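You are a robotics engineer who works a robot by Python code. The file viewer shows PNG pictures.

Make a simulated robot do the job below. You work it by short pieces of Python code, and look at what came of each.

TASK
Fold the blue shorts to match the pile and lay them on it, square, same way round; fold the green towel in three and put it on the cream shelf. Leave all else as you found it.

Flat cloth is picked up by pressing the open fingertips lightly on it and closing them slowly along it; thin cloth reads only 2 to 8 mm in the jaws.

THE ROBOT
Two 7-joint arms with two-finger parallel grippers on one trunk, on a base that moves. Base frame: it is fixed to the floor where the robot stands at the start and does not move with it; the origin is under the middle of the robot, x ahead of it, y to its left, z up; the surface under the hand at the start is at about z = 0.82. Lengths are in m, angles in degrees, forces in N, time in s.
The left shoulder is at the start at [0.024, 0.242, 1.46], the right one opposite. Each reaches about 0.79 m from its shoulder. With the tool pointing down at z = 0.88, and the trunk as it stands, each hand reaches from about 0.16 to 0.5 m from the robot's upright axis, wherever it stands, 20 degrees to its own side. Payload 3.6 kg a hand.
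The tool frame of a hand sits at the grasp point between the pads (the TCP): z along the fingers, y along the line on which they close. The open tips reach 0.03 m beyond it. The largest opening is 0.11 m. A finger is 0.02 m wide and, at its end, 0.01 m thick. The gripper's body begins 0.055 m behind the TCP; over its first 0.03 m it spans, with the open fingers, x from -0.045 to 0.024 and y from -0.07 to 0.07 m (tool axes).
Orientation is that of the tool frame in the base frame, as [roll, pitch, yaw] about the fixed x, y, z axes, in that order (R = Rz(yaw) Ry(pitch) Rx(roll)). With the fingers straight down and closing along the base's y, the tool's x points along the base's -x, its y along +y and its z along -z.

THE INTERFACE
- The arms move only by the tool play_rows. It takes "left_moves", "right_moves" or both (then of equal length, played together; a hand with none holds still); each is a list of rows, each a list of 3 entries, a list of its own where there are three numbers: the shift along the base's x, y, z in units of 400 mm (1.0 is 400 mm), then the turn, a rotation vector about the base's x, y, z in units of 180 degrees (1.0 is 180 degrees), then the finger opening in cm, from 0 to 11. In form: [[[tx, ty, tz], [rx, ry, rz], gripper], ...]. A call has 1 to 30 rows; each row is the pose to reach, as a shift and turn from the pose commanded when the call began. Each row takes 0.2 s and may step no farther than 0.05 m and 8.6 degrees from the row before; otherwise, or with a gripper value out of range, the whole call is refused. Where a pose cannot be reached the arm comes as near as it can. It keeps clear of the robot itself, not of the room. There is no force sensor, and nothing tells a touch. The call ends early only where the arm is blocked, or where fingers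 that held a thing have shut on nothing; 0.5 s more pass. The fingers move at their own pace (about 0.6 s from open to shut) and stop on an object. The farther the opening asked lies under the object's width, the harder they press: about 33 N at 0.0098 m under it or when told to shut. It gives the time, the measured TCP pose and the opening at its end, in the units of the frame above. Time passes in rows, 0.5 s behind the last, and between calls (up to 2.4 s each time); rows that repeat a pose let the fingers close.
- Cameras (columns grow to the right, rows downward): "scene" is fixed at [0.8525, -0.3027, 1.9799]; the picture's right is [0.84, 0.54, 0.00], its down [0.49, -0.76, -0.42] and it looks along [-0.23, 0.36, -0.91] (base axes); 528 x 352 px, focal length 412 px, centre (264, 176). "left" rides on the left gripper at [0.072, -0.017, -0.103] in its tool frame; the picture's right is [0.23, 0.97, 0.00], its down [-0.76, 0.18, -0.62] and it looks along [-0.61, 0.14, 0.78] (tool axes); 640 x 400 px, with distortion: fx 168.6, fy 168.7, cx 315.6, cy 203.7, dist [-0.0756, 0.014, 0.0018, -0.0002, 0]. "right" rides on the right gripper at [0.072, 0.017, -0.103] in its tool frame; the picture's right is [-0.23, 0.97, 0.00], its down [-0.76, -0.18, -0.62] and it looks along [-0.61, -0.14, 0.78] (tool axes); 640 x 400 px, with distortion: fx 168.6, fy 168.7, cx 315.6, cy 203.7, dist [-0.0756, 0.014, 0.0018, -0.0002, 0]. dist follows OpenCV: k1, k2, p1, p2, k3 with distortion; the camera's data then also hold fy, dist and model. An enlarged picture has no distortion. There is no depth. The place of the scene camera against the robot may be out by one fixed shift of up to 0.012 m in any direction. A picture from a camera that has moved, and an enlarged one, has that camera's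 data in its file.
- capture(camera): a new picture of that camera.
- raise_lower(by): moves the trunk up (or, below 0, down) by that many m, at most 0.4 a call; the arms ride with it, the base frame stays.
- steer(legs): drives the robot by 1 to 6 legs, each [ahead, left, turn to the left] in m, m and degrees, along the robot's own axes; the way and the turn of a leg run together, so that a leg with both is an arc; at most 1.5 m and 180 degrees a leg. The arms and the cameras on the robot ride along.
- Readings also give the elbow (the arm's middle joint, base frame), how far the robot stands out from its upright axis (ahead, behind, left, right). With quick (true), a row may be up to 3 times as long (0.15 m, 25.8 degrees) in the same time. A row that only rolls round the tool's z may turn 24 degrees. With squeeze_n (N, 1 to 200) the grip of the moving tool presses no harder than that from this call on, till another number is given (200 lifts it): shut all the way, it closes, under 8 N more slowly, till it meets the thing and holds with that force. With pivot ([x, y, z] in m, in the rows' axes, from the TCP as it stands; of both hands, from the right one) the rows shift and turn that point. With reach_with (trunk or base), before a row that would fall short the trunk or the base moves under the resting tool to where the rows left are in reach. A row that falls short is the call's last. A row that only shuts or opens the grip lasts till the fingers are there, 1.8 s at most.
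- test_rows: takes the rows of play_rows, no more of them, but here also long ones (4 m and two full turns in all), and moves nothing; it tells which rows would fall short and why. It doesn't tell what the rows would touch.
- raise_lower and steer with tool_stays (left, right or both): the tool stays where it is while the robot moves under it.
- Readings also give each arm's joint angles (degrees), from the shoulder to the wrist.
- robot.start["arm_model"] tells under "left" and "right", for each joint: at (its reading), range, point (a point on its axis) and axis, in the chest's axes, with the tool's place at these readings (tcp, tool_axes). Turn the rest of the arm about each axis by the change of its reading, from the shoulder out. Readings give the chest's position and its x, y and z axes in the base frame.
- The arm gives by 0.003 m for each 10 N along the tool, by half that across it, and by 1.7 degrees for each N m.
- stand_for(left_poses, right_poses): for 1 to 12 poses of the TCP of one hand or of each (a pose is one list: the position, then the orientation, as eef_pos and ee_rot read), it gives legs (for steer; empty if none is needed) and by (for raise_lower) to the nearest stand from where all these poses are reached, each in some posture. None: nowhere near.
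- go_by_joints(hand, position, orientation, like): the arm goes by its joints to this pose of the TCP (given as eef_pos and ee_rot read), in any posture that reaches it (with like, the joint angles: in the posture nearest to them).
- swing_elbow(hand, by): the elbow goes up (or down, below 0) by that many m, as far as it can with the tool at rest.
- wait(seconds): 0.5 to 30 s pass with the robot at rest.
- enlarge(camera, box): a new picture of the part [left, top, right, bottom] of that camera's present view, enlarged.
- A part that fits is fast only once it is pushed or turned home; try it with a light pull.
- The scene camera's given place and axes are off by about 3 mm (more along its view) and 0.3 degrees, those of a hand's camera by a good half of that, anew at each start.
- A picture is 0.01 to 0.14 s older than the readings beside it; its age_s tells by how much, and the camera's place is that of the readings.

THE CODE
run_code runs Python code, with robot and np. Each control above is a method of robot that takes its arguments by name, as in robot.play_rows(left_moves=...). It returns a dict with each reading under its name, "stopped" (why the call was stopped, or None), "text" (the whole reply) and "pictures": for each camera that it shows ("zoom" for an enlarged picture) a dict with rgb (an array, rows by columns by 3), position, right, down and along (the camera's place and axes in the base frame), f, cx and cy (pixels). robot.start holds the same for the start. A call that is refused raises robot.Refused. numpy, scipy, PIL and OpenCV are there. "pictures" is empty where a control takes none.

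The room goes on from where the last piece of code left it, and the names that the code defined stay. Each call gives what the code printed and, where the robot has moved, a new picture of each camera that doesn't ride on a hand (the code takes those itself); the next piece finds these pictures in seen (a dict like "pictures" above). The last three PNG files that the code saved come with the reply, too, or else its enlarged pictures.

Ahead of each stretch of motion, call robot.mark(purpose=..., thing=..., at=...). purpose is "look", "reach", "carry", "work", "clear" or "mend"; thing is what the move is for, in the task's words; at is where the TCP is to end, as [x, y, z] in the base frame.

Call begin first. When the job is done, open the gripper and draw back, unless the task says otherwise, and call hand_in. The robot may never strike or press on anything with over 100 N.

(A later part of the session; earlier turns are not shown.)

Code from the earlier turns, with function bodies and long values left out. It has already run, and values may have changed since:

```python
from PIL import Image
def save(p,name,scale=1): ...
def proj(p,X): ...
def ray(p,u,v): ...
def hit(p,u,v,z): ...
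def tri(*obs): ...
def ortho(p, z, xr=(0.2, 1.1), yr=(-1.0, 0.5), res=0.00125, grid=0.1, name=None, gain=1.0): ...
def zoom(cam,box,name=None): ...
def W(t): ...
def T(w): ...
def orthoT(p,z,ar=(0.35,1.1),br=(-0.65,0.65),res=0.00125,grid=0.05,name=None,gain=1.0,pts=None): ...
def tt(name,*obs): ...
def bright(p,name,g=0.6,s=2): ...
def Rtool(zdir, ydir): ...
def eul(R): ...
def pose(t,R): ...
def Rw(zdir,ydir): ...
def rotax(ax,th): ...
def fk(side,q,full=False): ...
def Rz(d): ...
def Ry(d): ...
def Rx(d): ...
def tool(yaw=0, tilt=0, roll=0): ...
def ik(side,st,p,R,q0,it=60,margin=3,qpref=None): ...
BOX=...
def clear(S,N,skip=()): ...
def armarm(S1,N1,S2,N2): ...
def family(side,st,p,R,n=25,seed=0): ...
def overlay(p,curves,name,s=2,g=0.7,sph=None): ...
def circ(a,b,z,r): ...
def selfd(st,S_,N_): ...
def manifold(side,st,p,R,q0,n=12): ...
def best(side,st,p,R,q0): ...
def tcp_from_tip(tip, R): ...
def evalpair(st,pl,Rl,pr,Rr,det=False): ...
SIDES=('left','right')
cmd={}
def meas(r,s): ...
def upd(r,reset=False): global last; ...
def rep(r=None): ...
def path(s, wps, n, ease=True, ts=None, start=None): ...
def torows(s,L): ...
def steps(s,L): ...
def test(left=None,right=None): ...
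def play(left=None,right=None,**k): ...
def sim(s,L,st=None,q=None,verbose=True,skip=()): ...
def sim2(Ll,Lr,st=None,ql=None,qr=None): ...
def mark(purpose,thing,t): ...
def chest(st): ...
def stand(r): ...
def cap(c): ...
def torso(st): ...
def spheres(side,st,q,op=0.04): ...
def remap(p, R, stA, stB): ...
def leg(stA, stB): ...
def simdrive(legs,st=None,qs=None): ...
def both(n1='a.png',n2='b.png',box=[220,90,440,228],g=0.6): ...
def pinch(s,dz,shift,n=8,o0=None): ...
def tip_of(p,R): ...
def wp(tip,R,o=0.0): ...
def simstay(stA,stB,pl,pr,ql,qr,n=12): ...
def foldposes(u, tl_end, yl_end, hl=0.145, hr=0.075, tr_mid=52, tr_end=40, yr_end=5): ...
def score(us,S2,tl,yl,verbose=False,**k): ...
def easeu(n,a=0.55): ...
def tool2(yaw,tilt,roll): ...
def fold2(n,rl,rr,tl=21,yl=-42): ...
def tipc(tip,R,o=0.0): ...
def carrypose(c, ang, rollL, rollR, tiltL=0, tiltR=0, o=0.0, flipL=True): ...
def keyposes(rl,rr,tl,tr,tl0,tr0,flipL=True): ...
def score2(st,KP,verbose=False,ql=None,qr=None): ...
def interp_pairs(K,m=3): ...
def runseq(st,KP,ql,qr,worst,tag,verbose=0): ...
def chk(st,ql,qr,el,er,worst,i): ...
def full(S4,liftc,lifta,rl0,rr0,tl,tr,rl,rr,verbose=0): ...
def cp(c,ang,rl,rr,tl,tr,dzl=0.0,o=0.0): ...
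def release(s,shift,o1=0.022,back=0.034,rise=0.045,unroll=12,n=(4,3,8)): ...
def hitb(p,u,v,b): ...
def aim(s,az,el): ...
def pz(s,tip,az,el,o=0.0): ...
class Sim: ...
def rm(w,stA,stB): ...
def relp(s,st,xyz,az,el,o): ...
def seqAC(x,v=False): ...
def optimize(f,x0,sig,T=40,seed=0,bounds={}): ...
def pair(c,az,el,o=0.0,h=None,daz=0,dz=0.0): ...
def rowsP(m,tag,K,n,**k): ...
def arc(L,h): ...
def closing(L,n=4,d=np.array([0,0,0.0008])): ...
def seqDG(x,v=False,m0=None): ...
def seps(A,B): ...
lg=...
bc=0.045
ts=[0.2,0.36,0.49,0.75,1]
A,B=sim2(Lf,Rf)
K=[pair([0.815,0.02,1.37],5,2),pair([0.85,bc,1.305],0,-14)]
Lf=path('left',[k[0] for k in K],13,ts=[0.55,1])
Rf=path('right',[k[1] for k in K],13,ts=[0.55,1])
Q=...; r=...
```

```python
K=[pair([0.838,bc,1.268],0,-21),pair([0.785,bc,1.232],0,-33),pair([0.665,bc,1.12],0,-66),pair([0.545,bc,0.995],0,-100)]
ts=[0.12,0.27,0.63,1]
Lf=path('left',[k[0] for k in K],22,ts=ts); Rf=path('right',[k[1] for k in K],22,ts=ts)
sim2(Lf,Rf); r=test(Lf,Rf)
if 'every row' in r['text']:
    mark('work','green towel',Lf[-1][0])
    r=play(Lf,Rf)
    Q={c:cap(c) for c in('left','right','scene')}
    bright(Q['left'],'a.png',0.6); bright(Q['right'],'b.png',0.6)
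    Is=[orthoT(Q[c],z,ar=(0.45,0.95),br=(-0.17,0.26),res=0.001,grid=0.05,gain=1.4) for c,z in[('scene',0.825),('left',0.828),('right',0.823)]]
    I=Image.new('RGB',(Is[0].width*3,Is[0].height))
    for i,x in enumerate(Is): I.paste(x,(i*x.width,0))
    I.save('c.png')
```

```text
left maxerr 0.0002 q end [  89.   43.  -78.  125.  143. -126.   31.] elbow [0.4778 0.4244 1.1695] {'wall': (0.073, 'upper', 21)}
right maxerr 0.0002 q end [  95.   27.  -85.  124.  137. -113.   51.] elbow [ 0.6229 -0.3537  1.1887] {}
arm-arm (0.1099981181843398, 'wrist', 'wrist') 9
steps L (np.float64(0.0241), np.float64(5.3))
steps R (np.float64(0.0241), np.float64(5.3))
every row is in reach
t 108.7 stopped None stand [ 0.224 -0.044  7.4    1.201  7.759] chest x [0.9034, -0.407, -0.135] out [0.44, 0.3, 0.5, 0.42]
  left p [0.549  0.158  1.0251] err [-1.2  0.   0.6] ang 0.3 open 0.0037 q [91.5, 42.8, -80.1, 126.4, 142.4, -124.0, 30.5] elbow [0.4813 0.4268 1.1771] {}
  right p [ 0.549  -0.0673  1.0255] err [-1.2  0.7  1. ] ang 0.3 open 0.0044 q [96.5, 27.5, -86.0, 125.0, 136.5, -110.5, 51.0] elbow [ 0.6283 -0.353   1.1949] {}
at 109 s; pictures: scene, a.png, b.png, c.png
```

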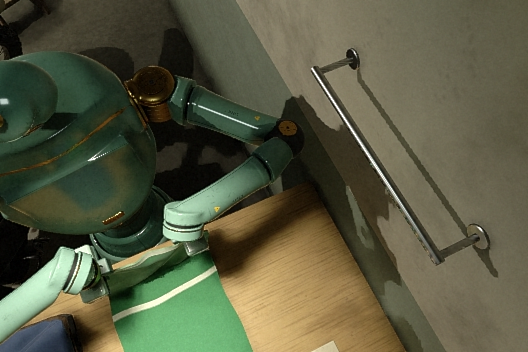

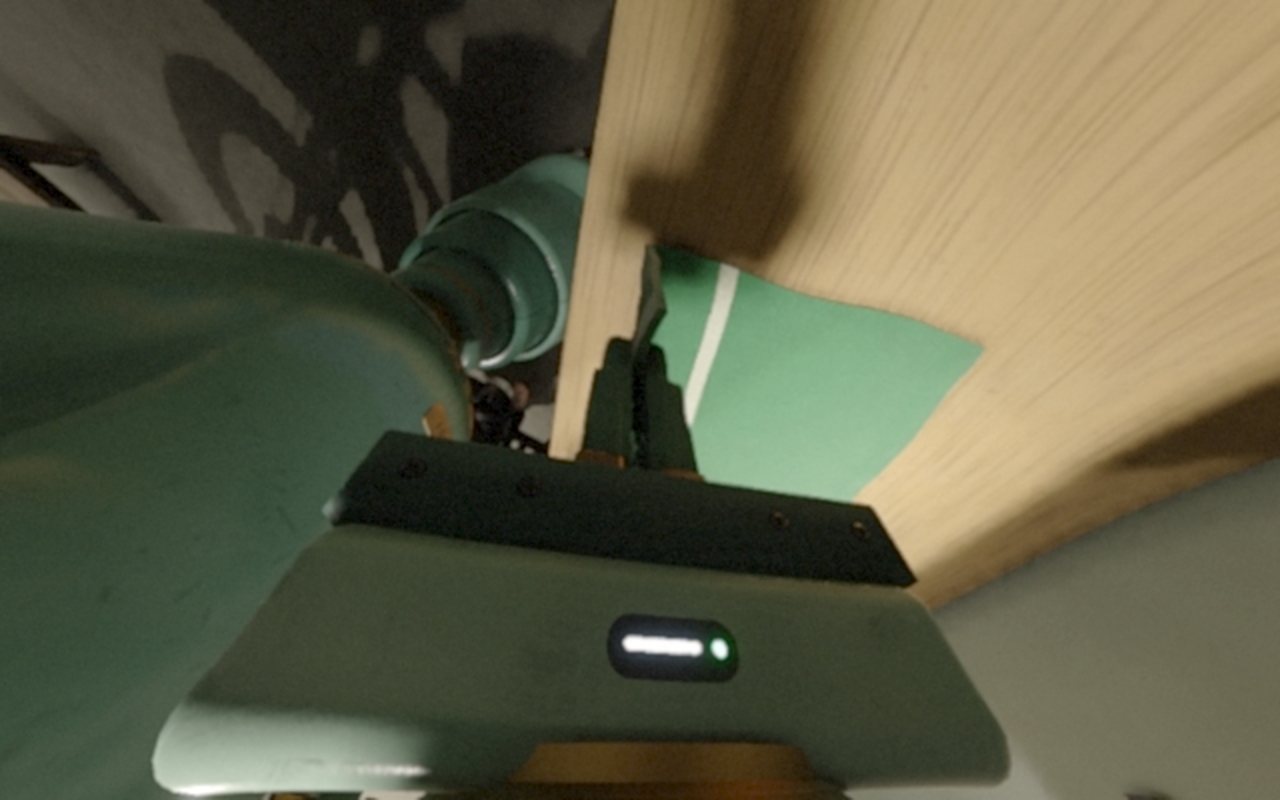

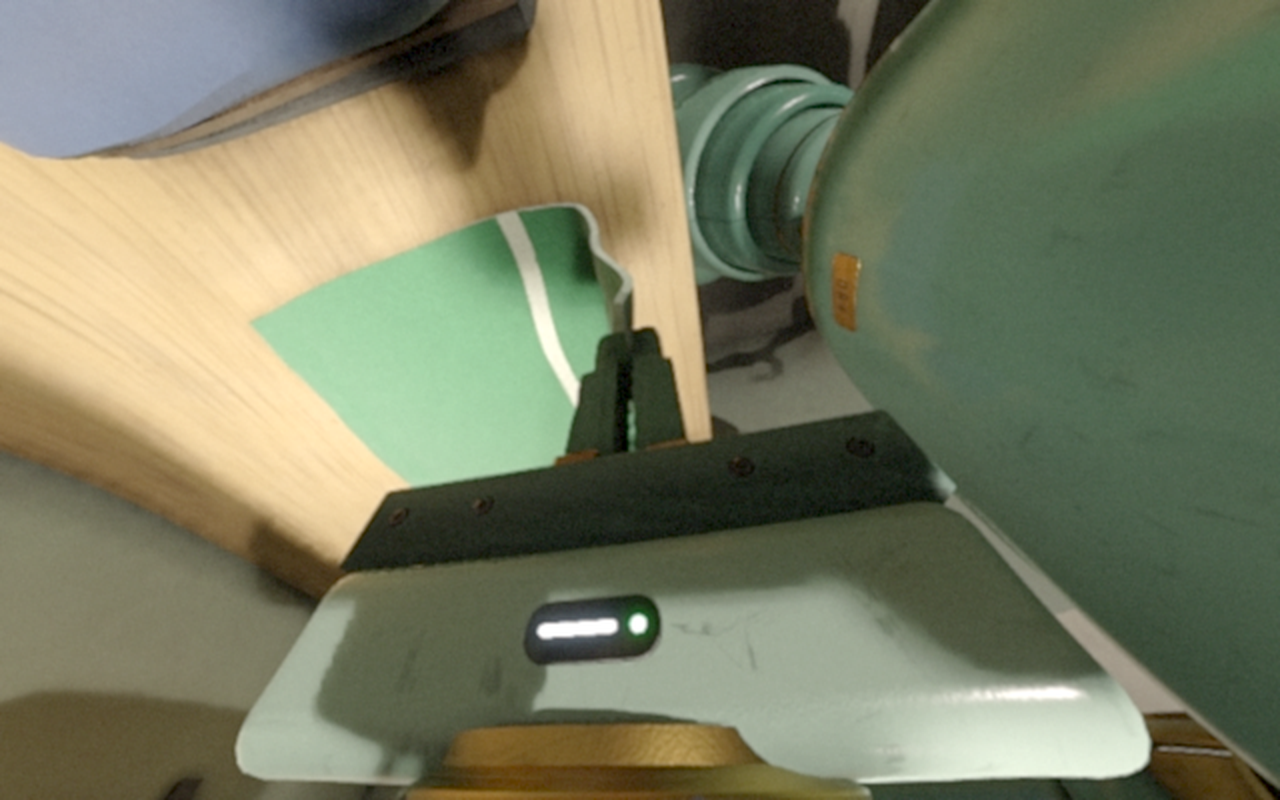

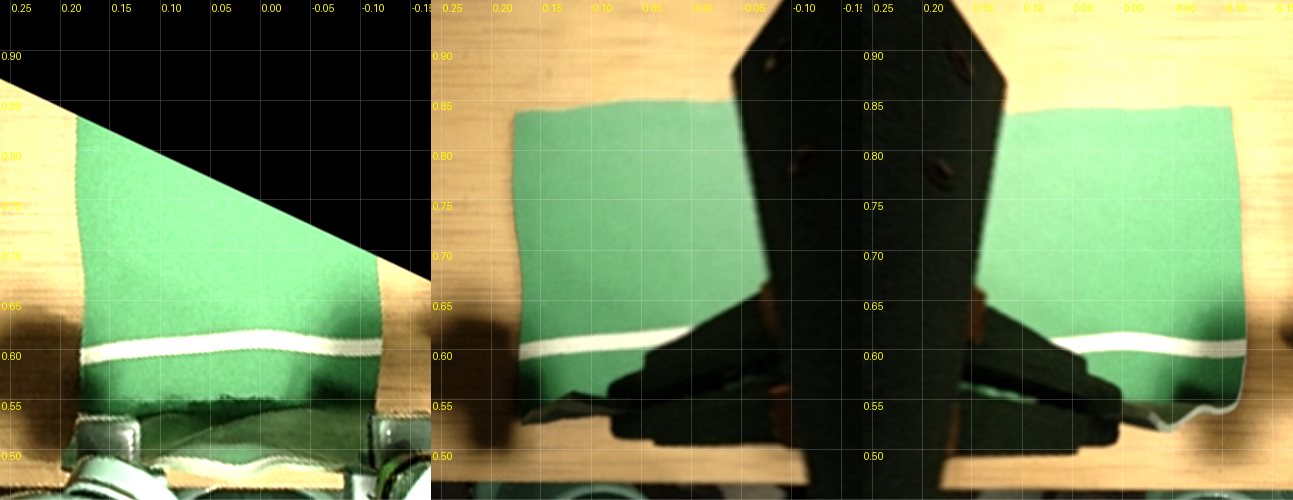

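```python
K=[pair([0.553,0.039,0.955],0,-104,h=0.114,dz=0.002),pair([0.592,0.033,0.917],0,-111,h=0.116,dz=0.003),pair([0.633,0.030,0.870],0,-118,h=0.117,dz=0.004),pair([0.650,0.029,0.837],0,-122,h=0.117,dz=0.005)]
Lf=path('left',[k[0] for k in K],13); Rf=path('right',[k[1] for k in K],13)
sim2(Lf,Rf); r=test(Lf,Rf)
def tview(name='c.png',ar=(0.45,0.92),zz=0.0):
    global Q
    Q={c:cap(c) for c in('left','right')}; Q['scene']=zoom('scene',[80,220,290,352])
    Is=[orthoT(Q[c],z+zz,ar=ar,br=(-0.17,0.26),res=0.001,grid=0.05,gain=1.2) for c,z in[('scene',0.826),('left',0.829),('right',0.824)]]
    I=Image.new('RGB',(Is[0].width*3,Is[0].height))
    for i,x in enumerate(Is): I.paste(x,(i*x.width,0))
    bright(Q['left'],'a.png',0.7); bright(Q['right'],'b.png',0.7); I.save(name)
if 'every row' in r['text']:
    mark('work','green towel',Lf[-1][0])
    r=play(Lf,Rf); tview()
```

```text
left maxerr 0.0 q end [  75.   17.  -83.   64.  140. -134.    0.] elbow [0.531  0.305  1.0838] {'wall': (0.074, 'upper', 0), 'table': (0.065, 'body', 12)}
right maxerr 0.0 q end [  74.   21.  -85.   74.  138. -119.   11.] elbow [ 0.6067 -0.3222  1.0814] {'table': (0.06, 'body', 12), 'pile': (0.067, 'cam', 12)}
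arm-arm (0.1103206278381818, 'wrist', 'wrist') 0
steps L (np.float64(0.0205), np.float64(2.4))
steps R (np.float64(0.021), np.float64(2.4))
every row is in reach
t 113.3 stopped None stand [ 0.224 -0.044  7.4    1.201  7.77 ] chest x [0.9034, -0.4069, -0.1352] out [0.61, 0.3, 0.38, 0.4]
  left p [0.6651 0.1453 0.868 ] err [-0.8 -0.7  0.6] ang 0.3 open 0.0037 q [75.2, 17.9, -83.5, 66.1, 140.6, -133.0, 1.4] elbow [0.5338 0.3098 1.0852] {}
  right p [ 0.6647 -0.0881  0.8626] err [-1.2 -0.1  0.2] ang 0.3 open 0.0044 q [74.1, 22.0, -85.4, 76.2, 137.7, -117.8, 11.2] elbow [ 0.6105 -0.3277  1.0811] {}
at 113 s; pictures: scene, a.png, b.png, c.png
```

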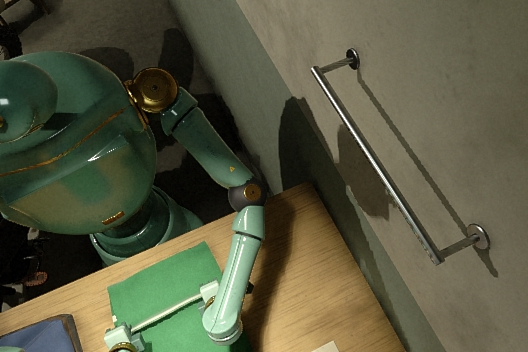

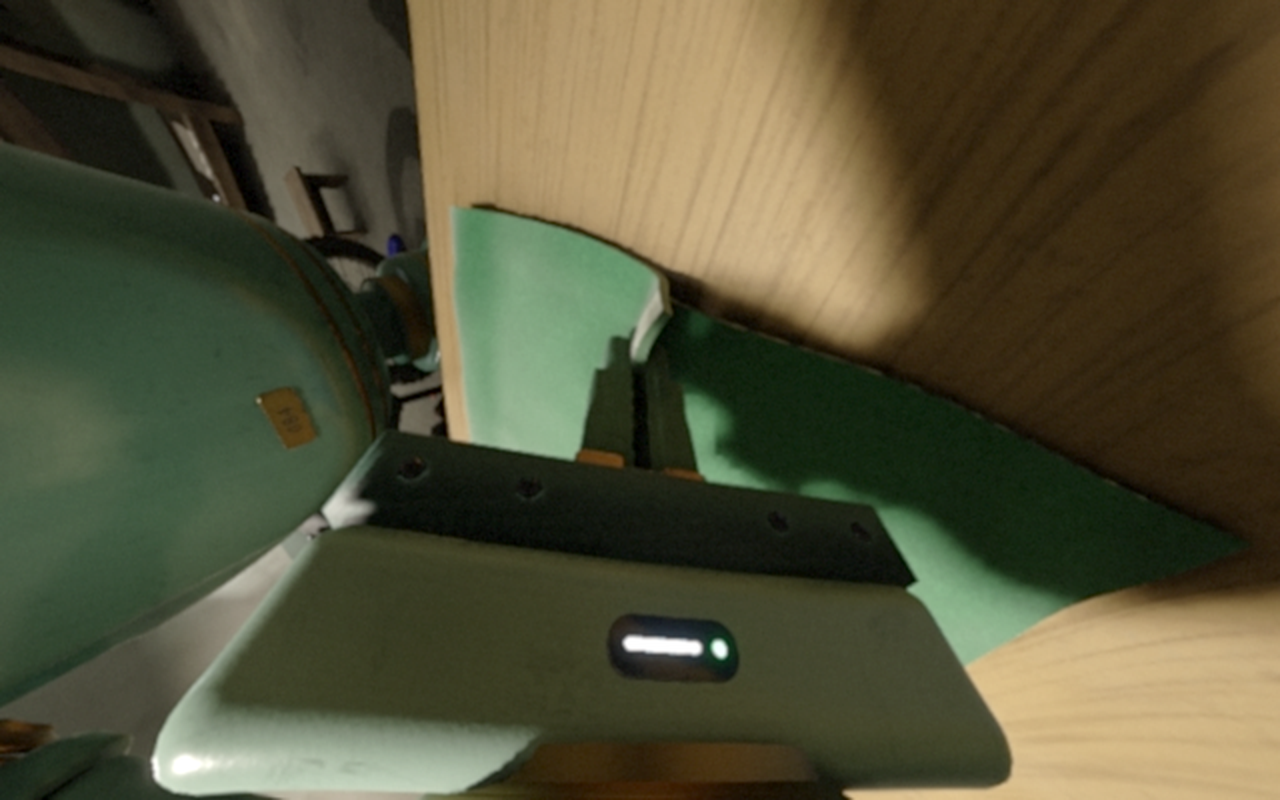

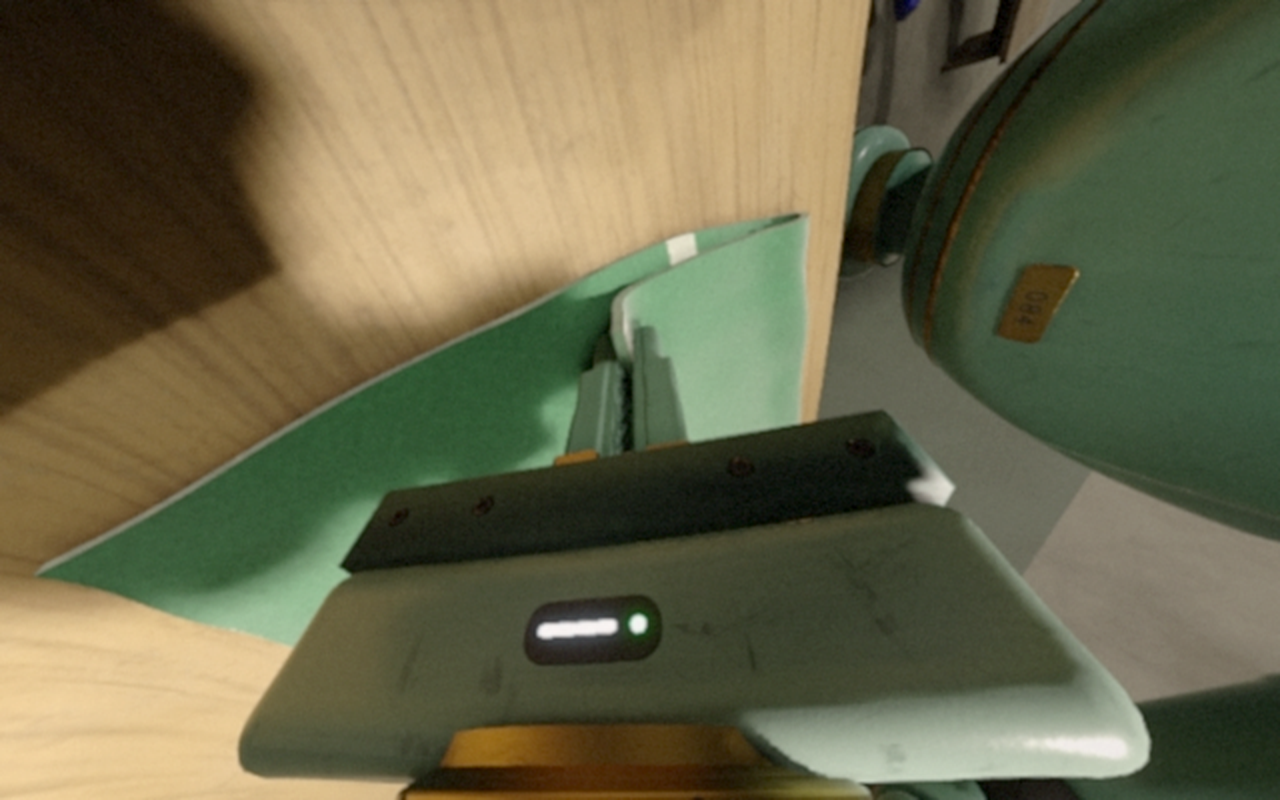

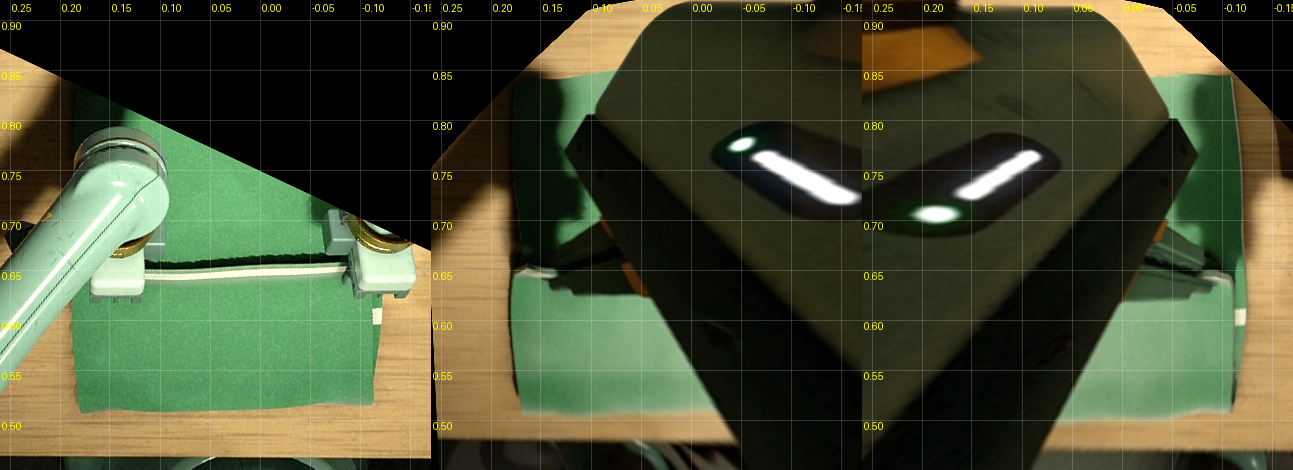

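```python
def two(a,z,el,o,bl,br,dal=0.0,dz=0.005): return pz('left',[a+dal,bl,z+dz],0,el,o),pz('right',[a,br,z],0,el,o)
K0=[two(0.645,0.836,-122,0.0,0.141,-0.094)]
K=[two(0.636,0.842,-120,0.026,0.141,-0.094),two(0.675,0.839,-104,0.03,0.142,-0.093),two(0.715,0.839,-95,0.036,0.145,-0.09),two(0.775,0.846,-90,0.04,0.15,-0.085,dal=-0.003),two(0.820,0.840,-89,0.04,0.153,-0.082,dal=-0.005)]
L0=path('left',[K0[0][0]],2); R0=path('right',[K0[0][1]],2)
L0[-1]=(L0[-1][0],L0[-1][1],0.0)
sl=[L0[-1][0],L0[-1][1],0.004]; sr=[R0[-1][0],R0[-1][1],0.004]
ts=[0.2,0.42,0.6,0.8,1]
Lg=L0+path('left',[k[0] for k in K],16,ts=ts,start=sl,ease=False); Rg=R0+path('right',[k[1] for k in K],16,ts=ts,start=sr,ease=False)
sim2(Lg,Rg); r=test(Lg,Rg)
if 'every row' in r['text']:
    mark('reach','green towel',Lg[-1][0])
    r=play(Lg,Rg); tview()
```

```text
left maxerr 0.0001 q end [  75.    9.  -67.   48.   94. -106.  -29.] elbow [0.5446 0.2636 1.0878] {'shelf': (0.041, 'wrist', 17), 'table': (0.064, 'body', 1)}
right maxerr 0.0002 q end [  76.   14.  -77.   59.  100. -103.   -7.] elbow [ 0.6145 -0.2871  1.0925] {'shelf': (0.04, 'wrist', 17), 'table': (0.059, 'body', 1), 'pile': (0.063, 'cam', 1)}
arm-arm (0.11861210972511357, 'wrist', 'wrist') 0
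steps L (np.float64(0.0184), np.float64(4.5))
steps R (np.float64(0.0195), np.float64(4.5))
every row is in reach
t 117.3 stopped None stand [ 0.224 -0.044  7.4    1.202  7.759] chest x [0.9034, -0.4069, -0.135] out [0.66, 0.3, 0.35, 0.37]
  left p [0.8134 0.1529 0.876 ] err [-1.  -0.1  1. ] ang 0.1 open 0.0403 q [74.1, 9.8, -66.4, 51.0, 93.9, -107.3, -27.0] elbow [0.5457 0.2701 1.0852] {'shelf': (0.044, 'wrist')}
  right p [ 0.8188 -0.0824  0.8703] err [-0.7 -0.4  0.3] ang 0.3 open 0.0403 q [76.4, 15.7, -77.7, 61.9, 100.5, -102.8, -5.6] elbow [ 0.6192 -0.2926  1.0931] {'shelf': (0.043, 'wrist')}
at 117 s; pictures: scene, a.png, b.png, c.png
```

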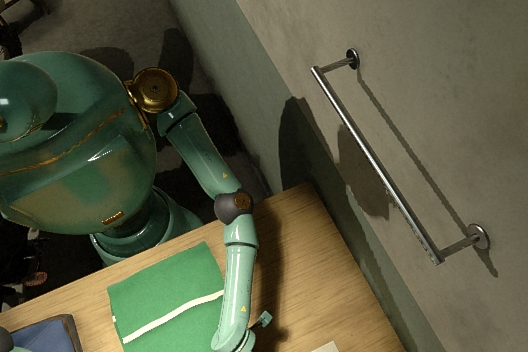

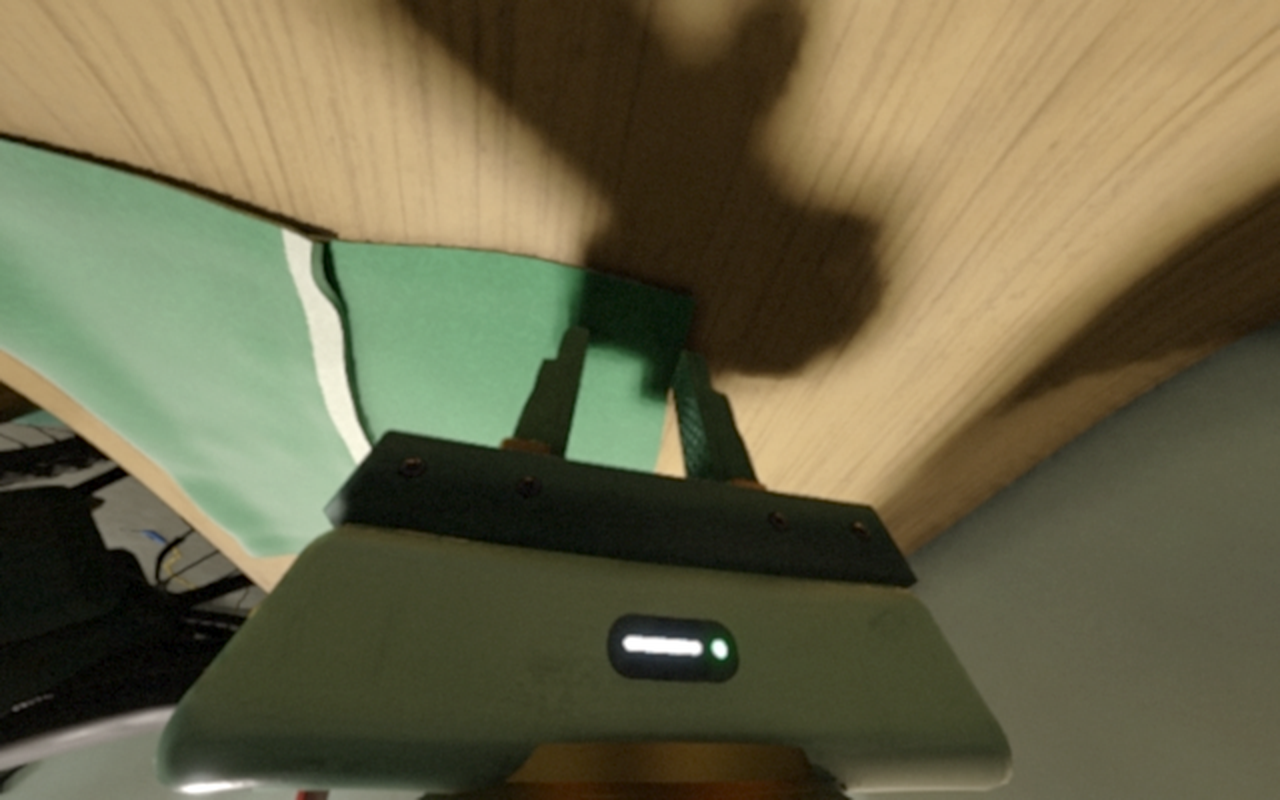

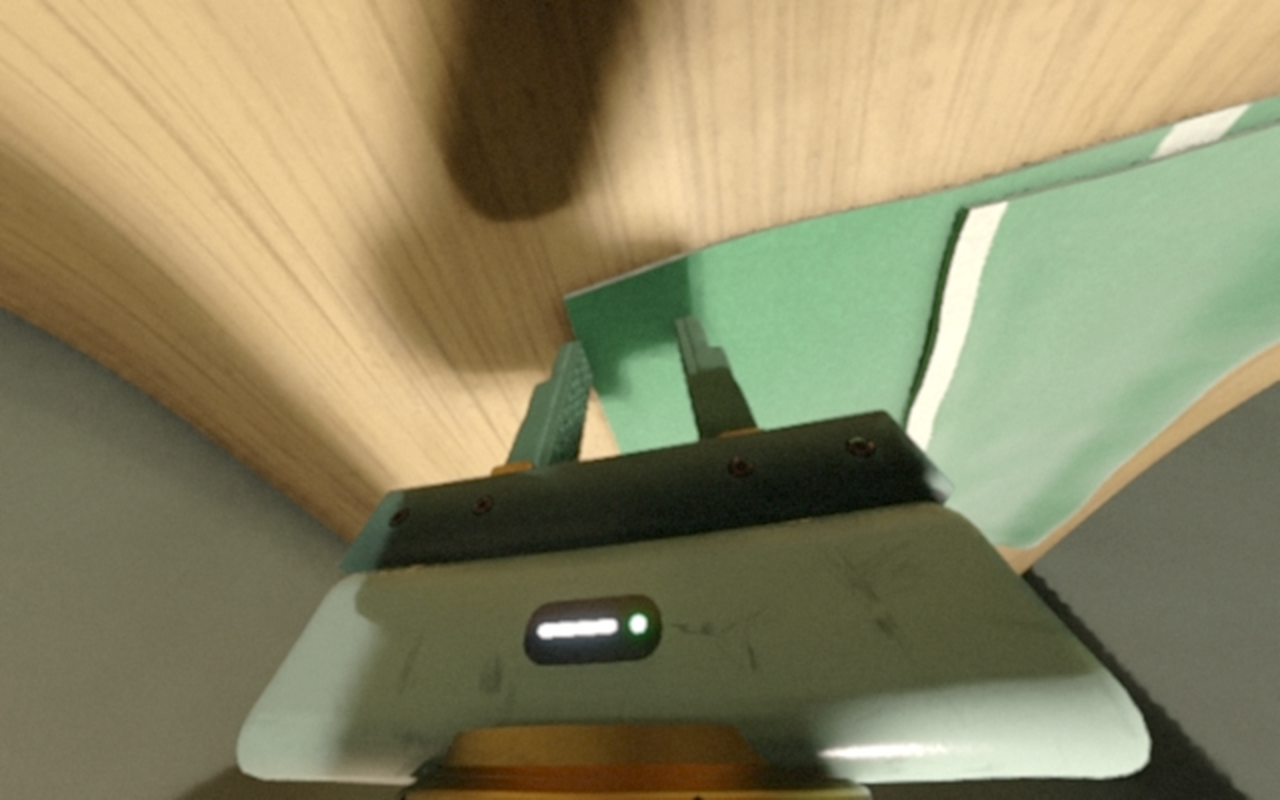

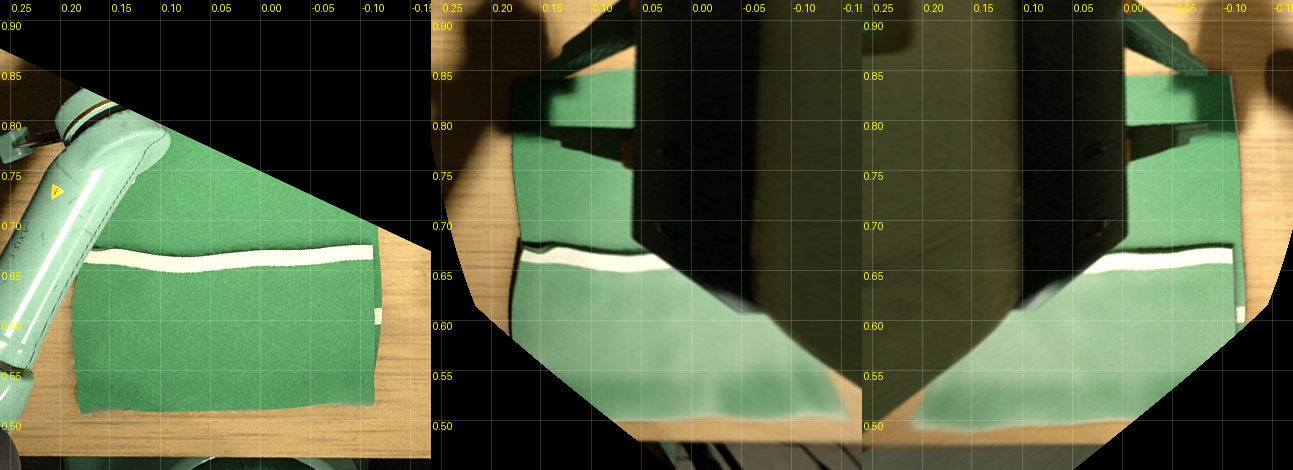

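```python
gl=pz('left',[0.818,0.153,0.8245],0,-90,0.04); gr=pz('right',[0.8225,-0.082,0.8185],0,-90,0.04)
La=path('left',[gl],4); Ra=path('right',[gr],4)
sim2(La,Ra); r=play(La,Ra); both()
```

```text
left maxerr 0.0001 q end [  74.    6.  -66.   40.   91. -102.  -34.] elbow [0.5464 0.2453 1.0848] {'shelf': (0.043, 'wrist', 0)}
right maxerr 0.0002 q end [  75.   12.  -77.   54.   98. -100.  -11.] elbow [ 0.6119 -0.275   1.0852] {'shelf': (0.042, 'wrist', 0), 'pile': (0.064, 'cam', 3)}
arm-arm (0.11912357851076108, 'wrist', 'wrist') 0
t 118.5 stopped None stand [ 0.224 -0.044  7.4    1.202  7.701] chest x [0.9035, -0.407, -0.134] out [0.67, 0.3, 0.33, 0.36]
  left p [0.8168 0.1526 0.8574] err [-1.2 -0.4  2.9] ang 0.4 open 0.0403 q [73.5, 7.1, -66.5, 44.7, 91.4, -103.8, -31.4] elbow [0.548  0.2548 1.082 ] {'shelf': (0.052, 'wrist')}
  right p [ 0.8209 -0.0821  0.8508] err [-1.6 -0.1  2.3] ang 0.3 open 0.0403 q [74.8, 13.6, -77.5, 57.1, 98.5, -100.6, -9.2] elbow [ 0.6158 -0.2819  1.0849] {'shelf': (0.054, 'wrist')}
at 118 s; pictures: scene, a.png, b.png
```

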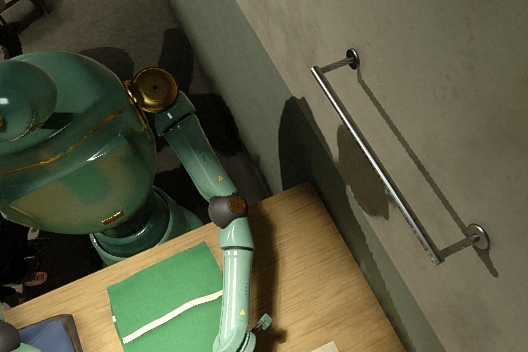

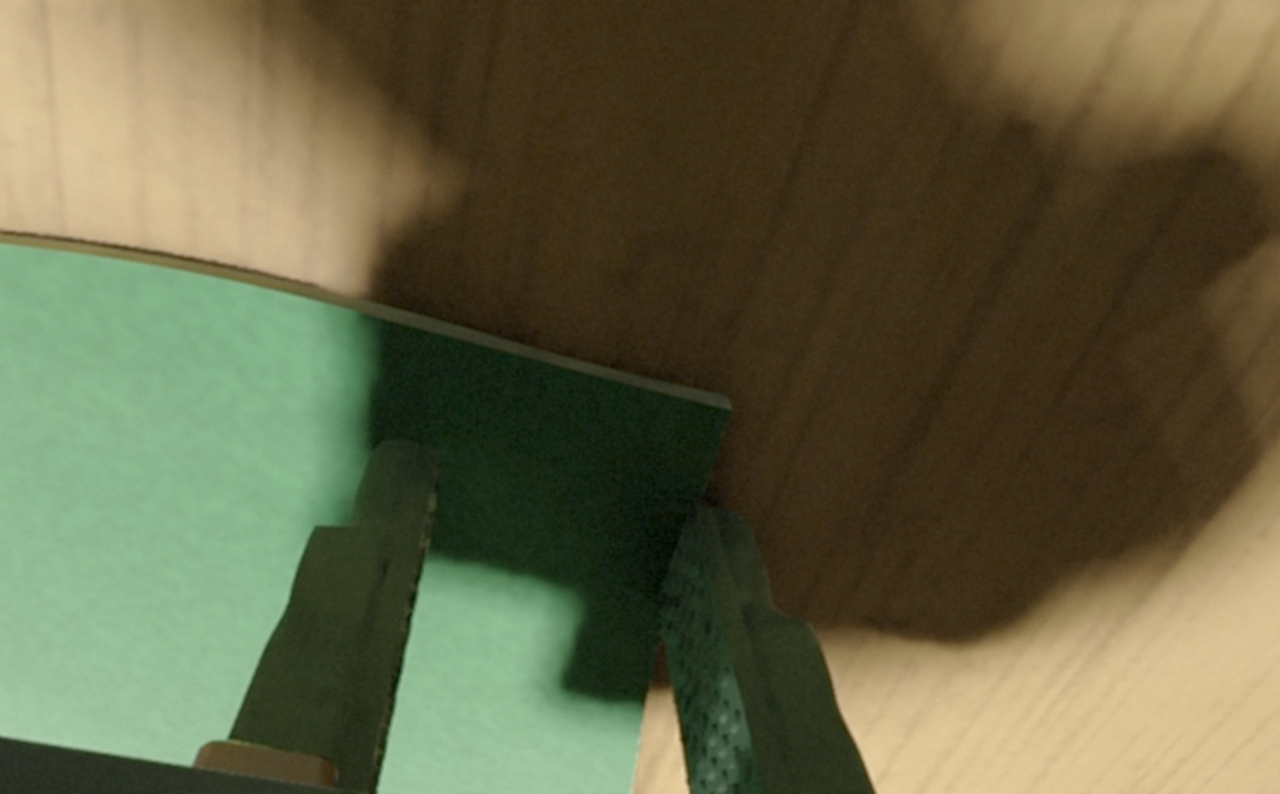

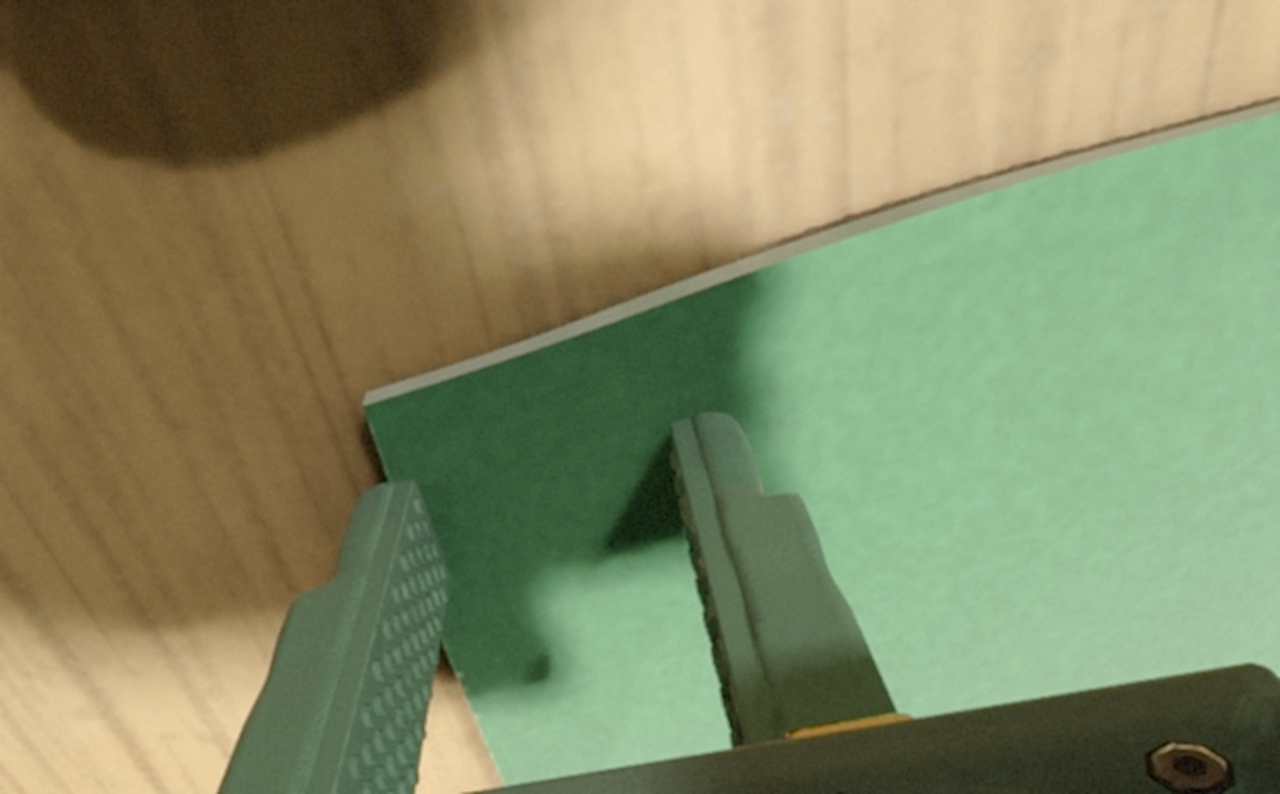

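```python
adir=np.array([1.,0,0])
Ll=pinch('left',-0.0005,-adir*0.017,n=7)[:-1]; Lr=pinch('right',-0.0008,-adir*0.017,n=7)[:-1]
mark('work','green towel',Ll[-1][0])
r=play(Ll,Lr); both(); bright(zoom('scene',[80,220,290,352]),'c.png',0.7)
```

```text
t 120.5 stopped None stand [ 0.224 -0.044  7.3    1.202  7.718] chest x [0.9035, -0.407, -0.1343] out [0.65, 0.3, 0.35, 0.38]
  left p [0.8015 0.1523 0.8577] err [ 0.5 -0.7  3.7] ang 0.4 open 0.0041 q [71.7, 10.9, -66.8, 53.5, 92.8, -106.4, -26.2] elbow [0.5393 0.2746 1.0731] {}
  right p [ 0.806  -0.0811  0.851 ] err [0.5 0.9 3.3] ang 0.4 open 0.0044 q [74.1, 16.1, -78.2, 63.5, 98.6, -101.2, -5.1] elbow [ 0.615  -0.2952  1.081 ] {}
at 120 s; pictures: scene, a.png, b.png, c.png
```

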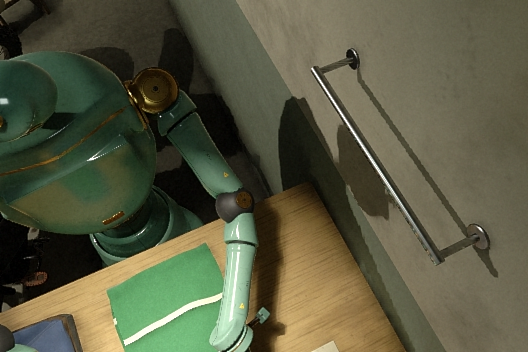

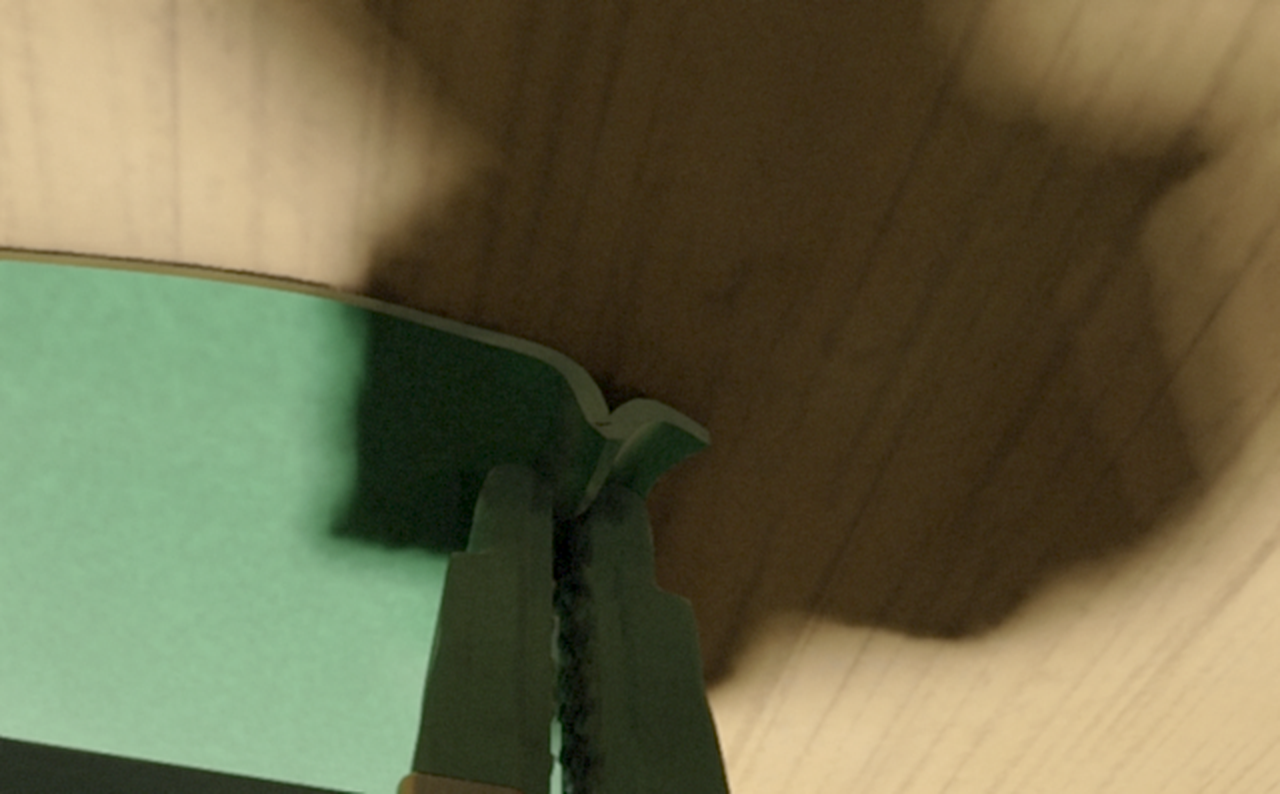

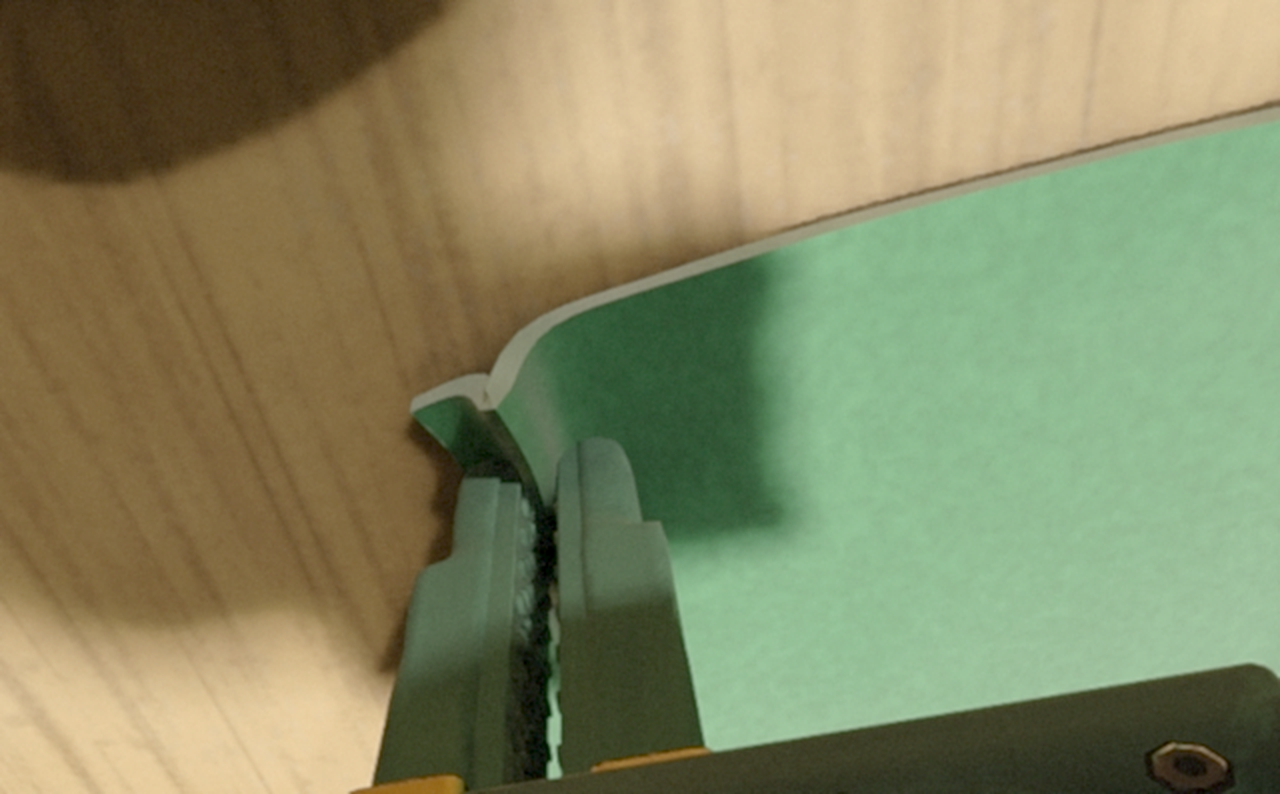

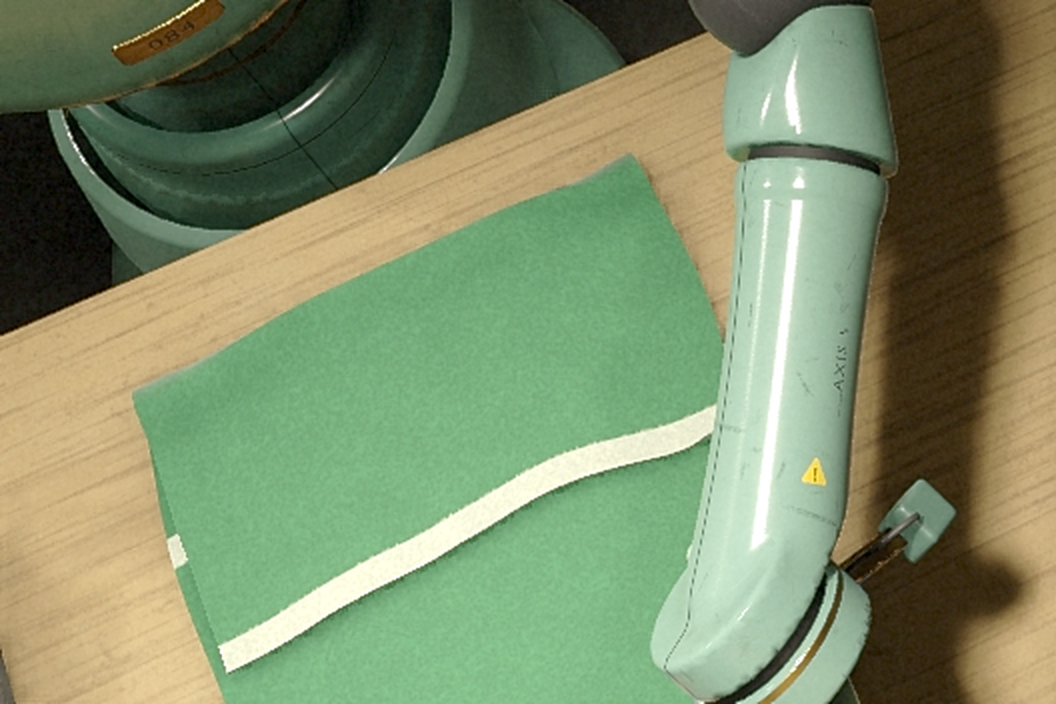

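```python
K=[two(0.775,0.862,-88,0.0,0.152,-0.083,dal=-0.005),two(0.695,0.902,-81,0.0,0.151,-0.085,dal=-0.005),two(0.622,0.878,-72,0.0,0.150,-0.087,dal=-0.005),two(0.581,0.844,-65,0.0,0.149,-0.088,dal=-0.004)]
Lf=path('left',[k[0] for k in K],16); Rf=path('right',[k[1] for k in K],16)
sim2(Lf,Rf); r=test(Lf,Rf)
if 'every row' in r['text']:
    mark('work','green towel',Lf[-1][0])
    r=play(Lf,Rf); tview(zz=0.005)
```

```text
left maxerr 0.0001 q end [  52.   45.  -78.  137.   64. -111.   22.] elbow [0.4011 0.4258 1.0311] {'wall': (0.071, 'upper', 15), 'shelf': (0.061, 'wrist', 0)}
right maxerr 0.0001 q end [  72.   27. -103.  132.   77. -123.   67.] elbow [ 0.5925 -0.3567  1.0687] {'shelf': (0.061, 'wrist', 0), 'table': (0.078, 'body', 15), 'pile': (0.066, 'cam', 15), 'self': (0.039, 'wrist', 15)}
arm-arm (0.11907130569631327, 'wrist', 'wrist') 1
steps L (np.float64(0.0233), np.float64(2.4))
steps R (np.float64(0.0235), np.float64(2.4))
every row is in reach
t 124.1 stopped None stand [ 0.224 -0.044  7.3    1.201  7.77 ] chest x [0.9034, -0.407, -0.1352] out [0.4, 0.3, 0.51, 0.42]
  left p [0.5632 0.1483 0.8768] err [-1.1 -0.7  0.6] ang 0.1 open 0.0041 q [51.5, 45.2, -78.4, 137.5, 64.2, -112.5, 23.5] elbow [0.4038 0.4268 1.0291] {}
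  right p [ 0.5669 -0.0877  0.8721] err [-1.4  0.3  0.9] ang 0.1 open 0.0041 q [72.4, 26.7, -103.5, 133.6, 77.5, -124.3, 69.3] elbow [ 0.5982 -0.3537  1.068 ] {}
at 124 s; pictures: scene, a.png, b.png, c.png
```

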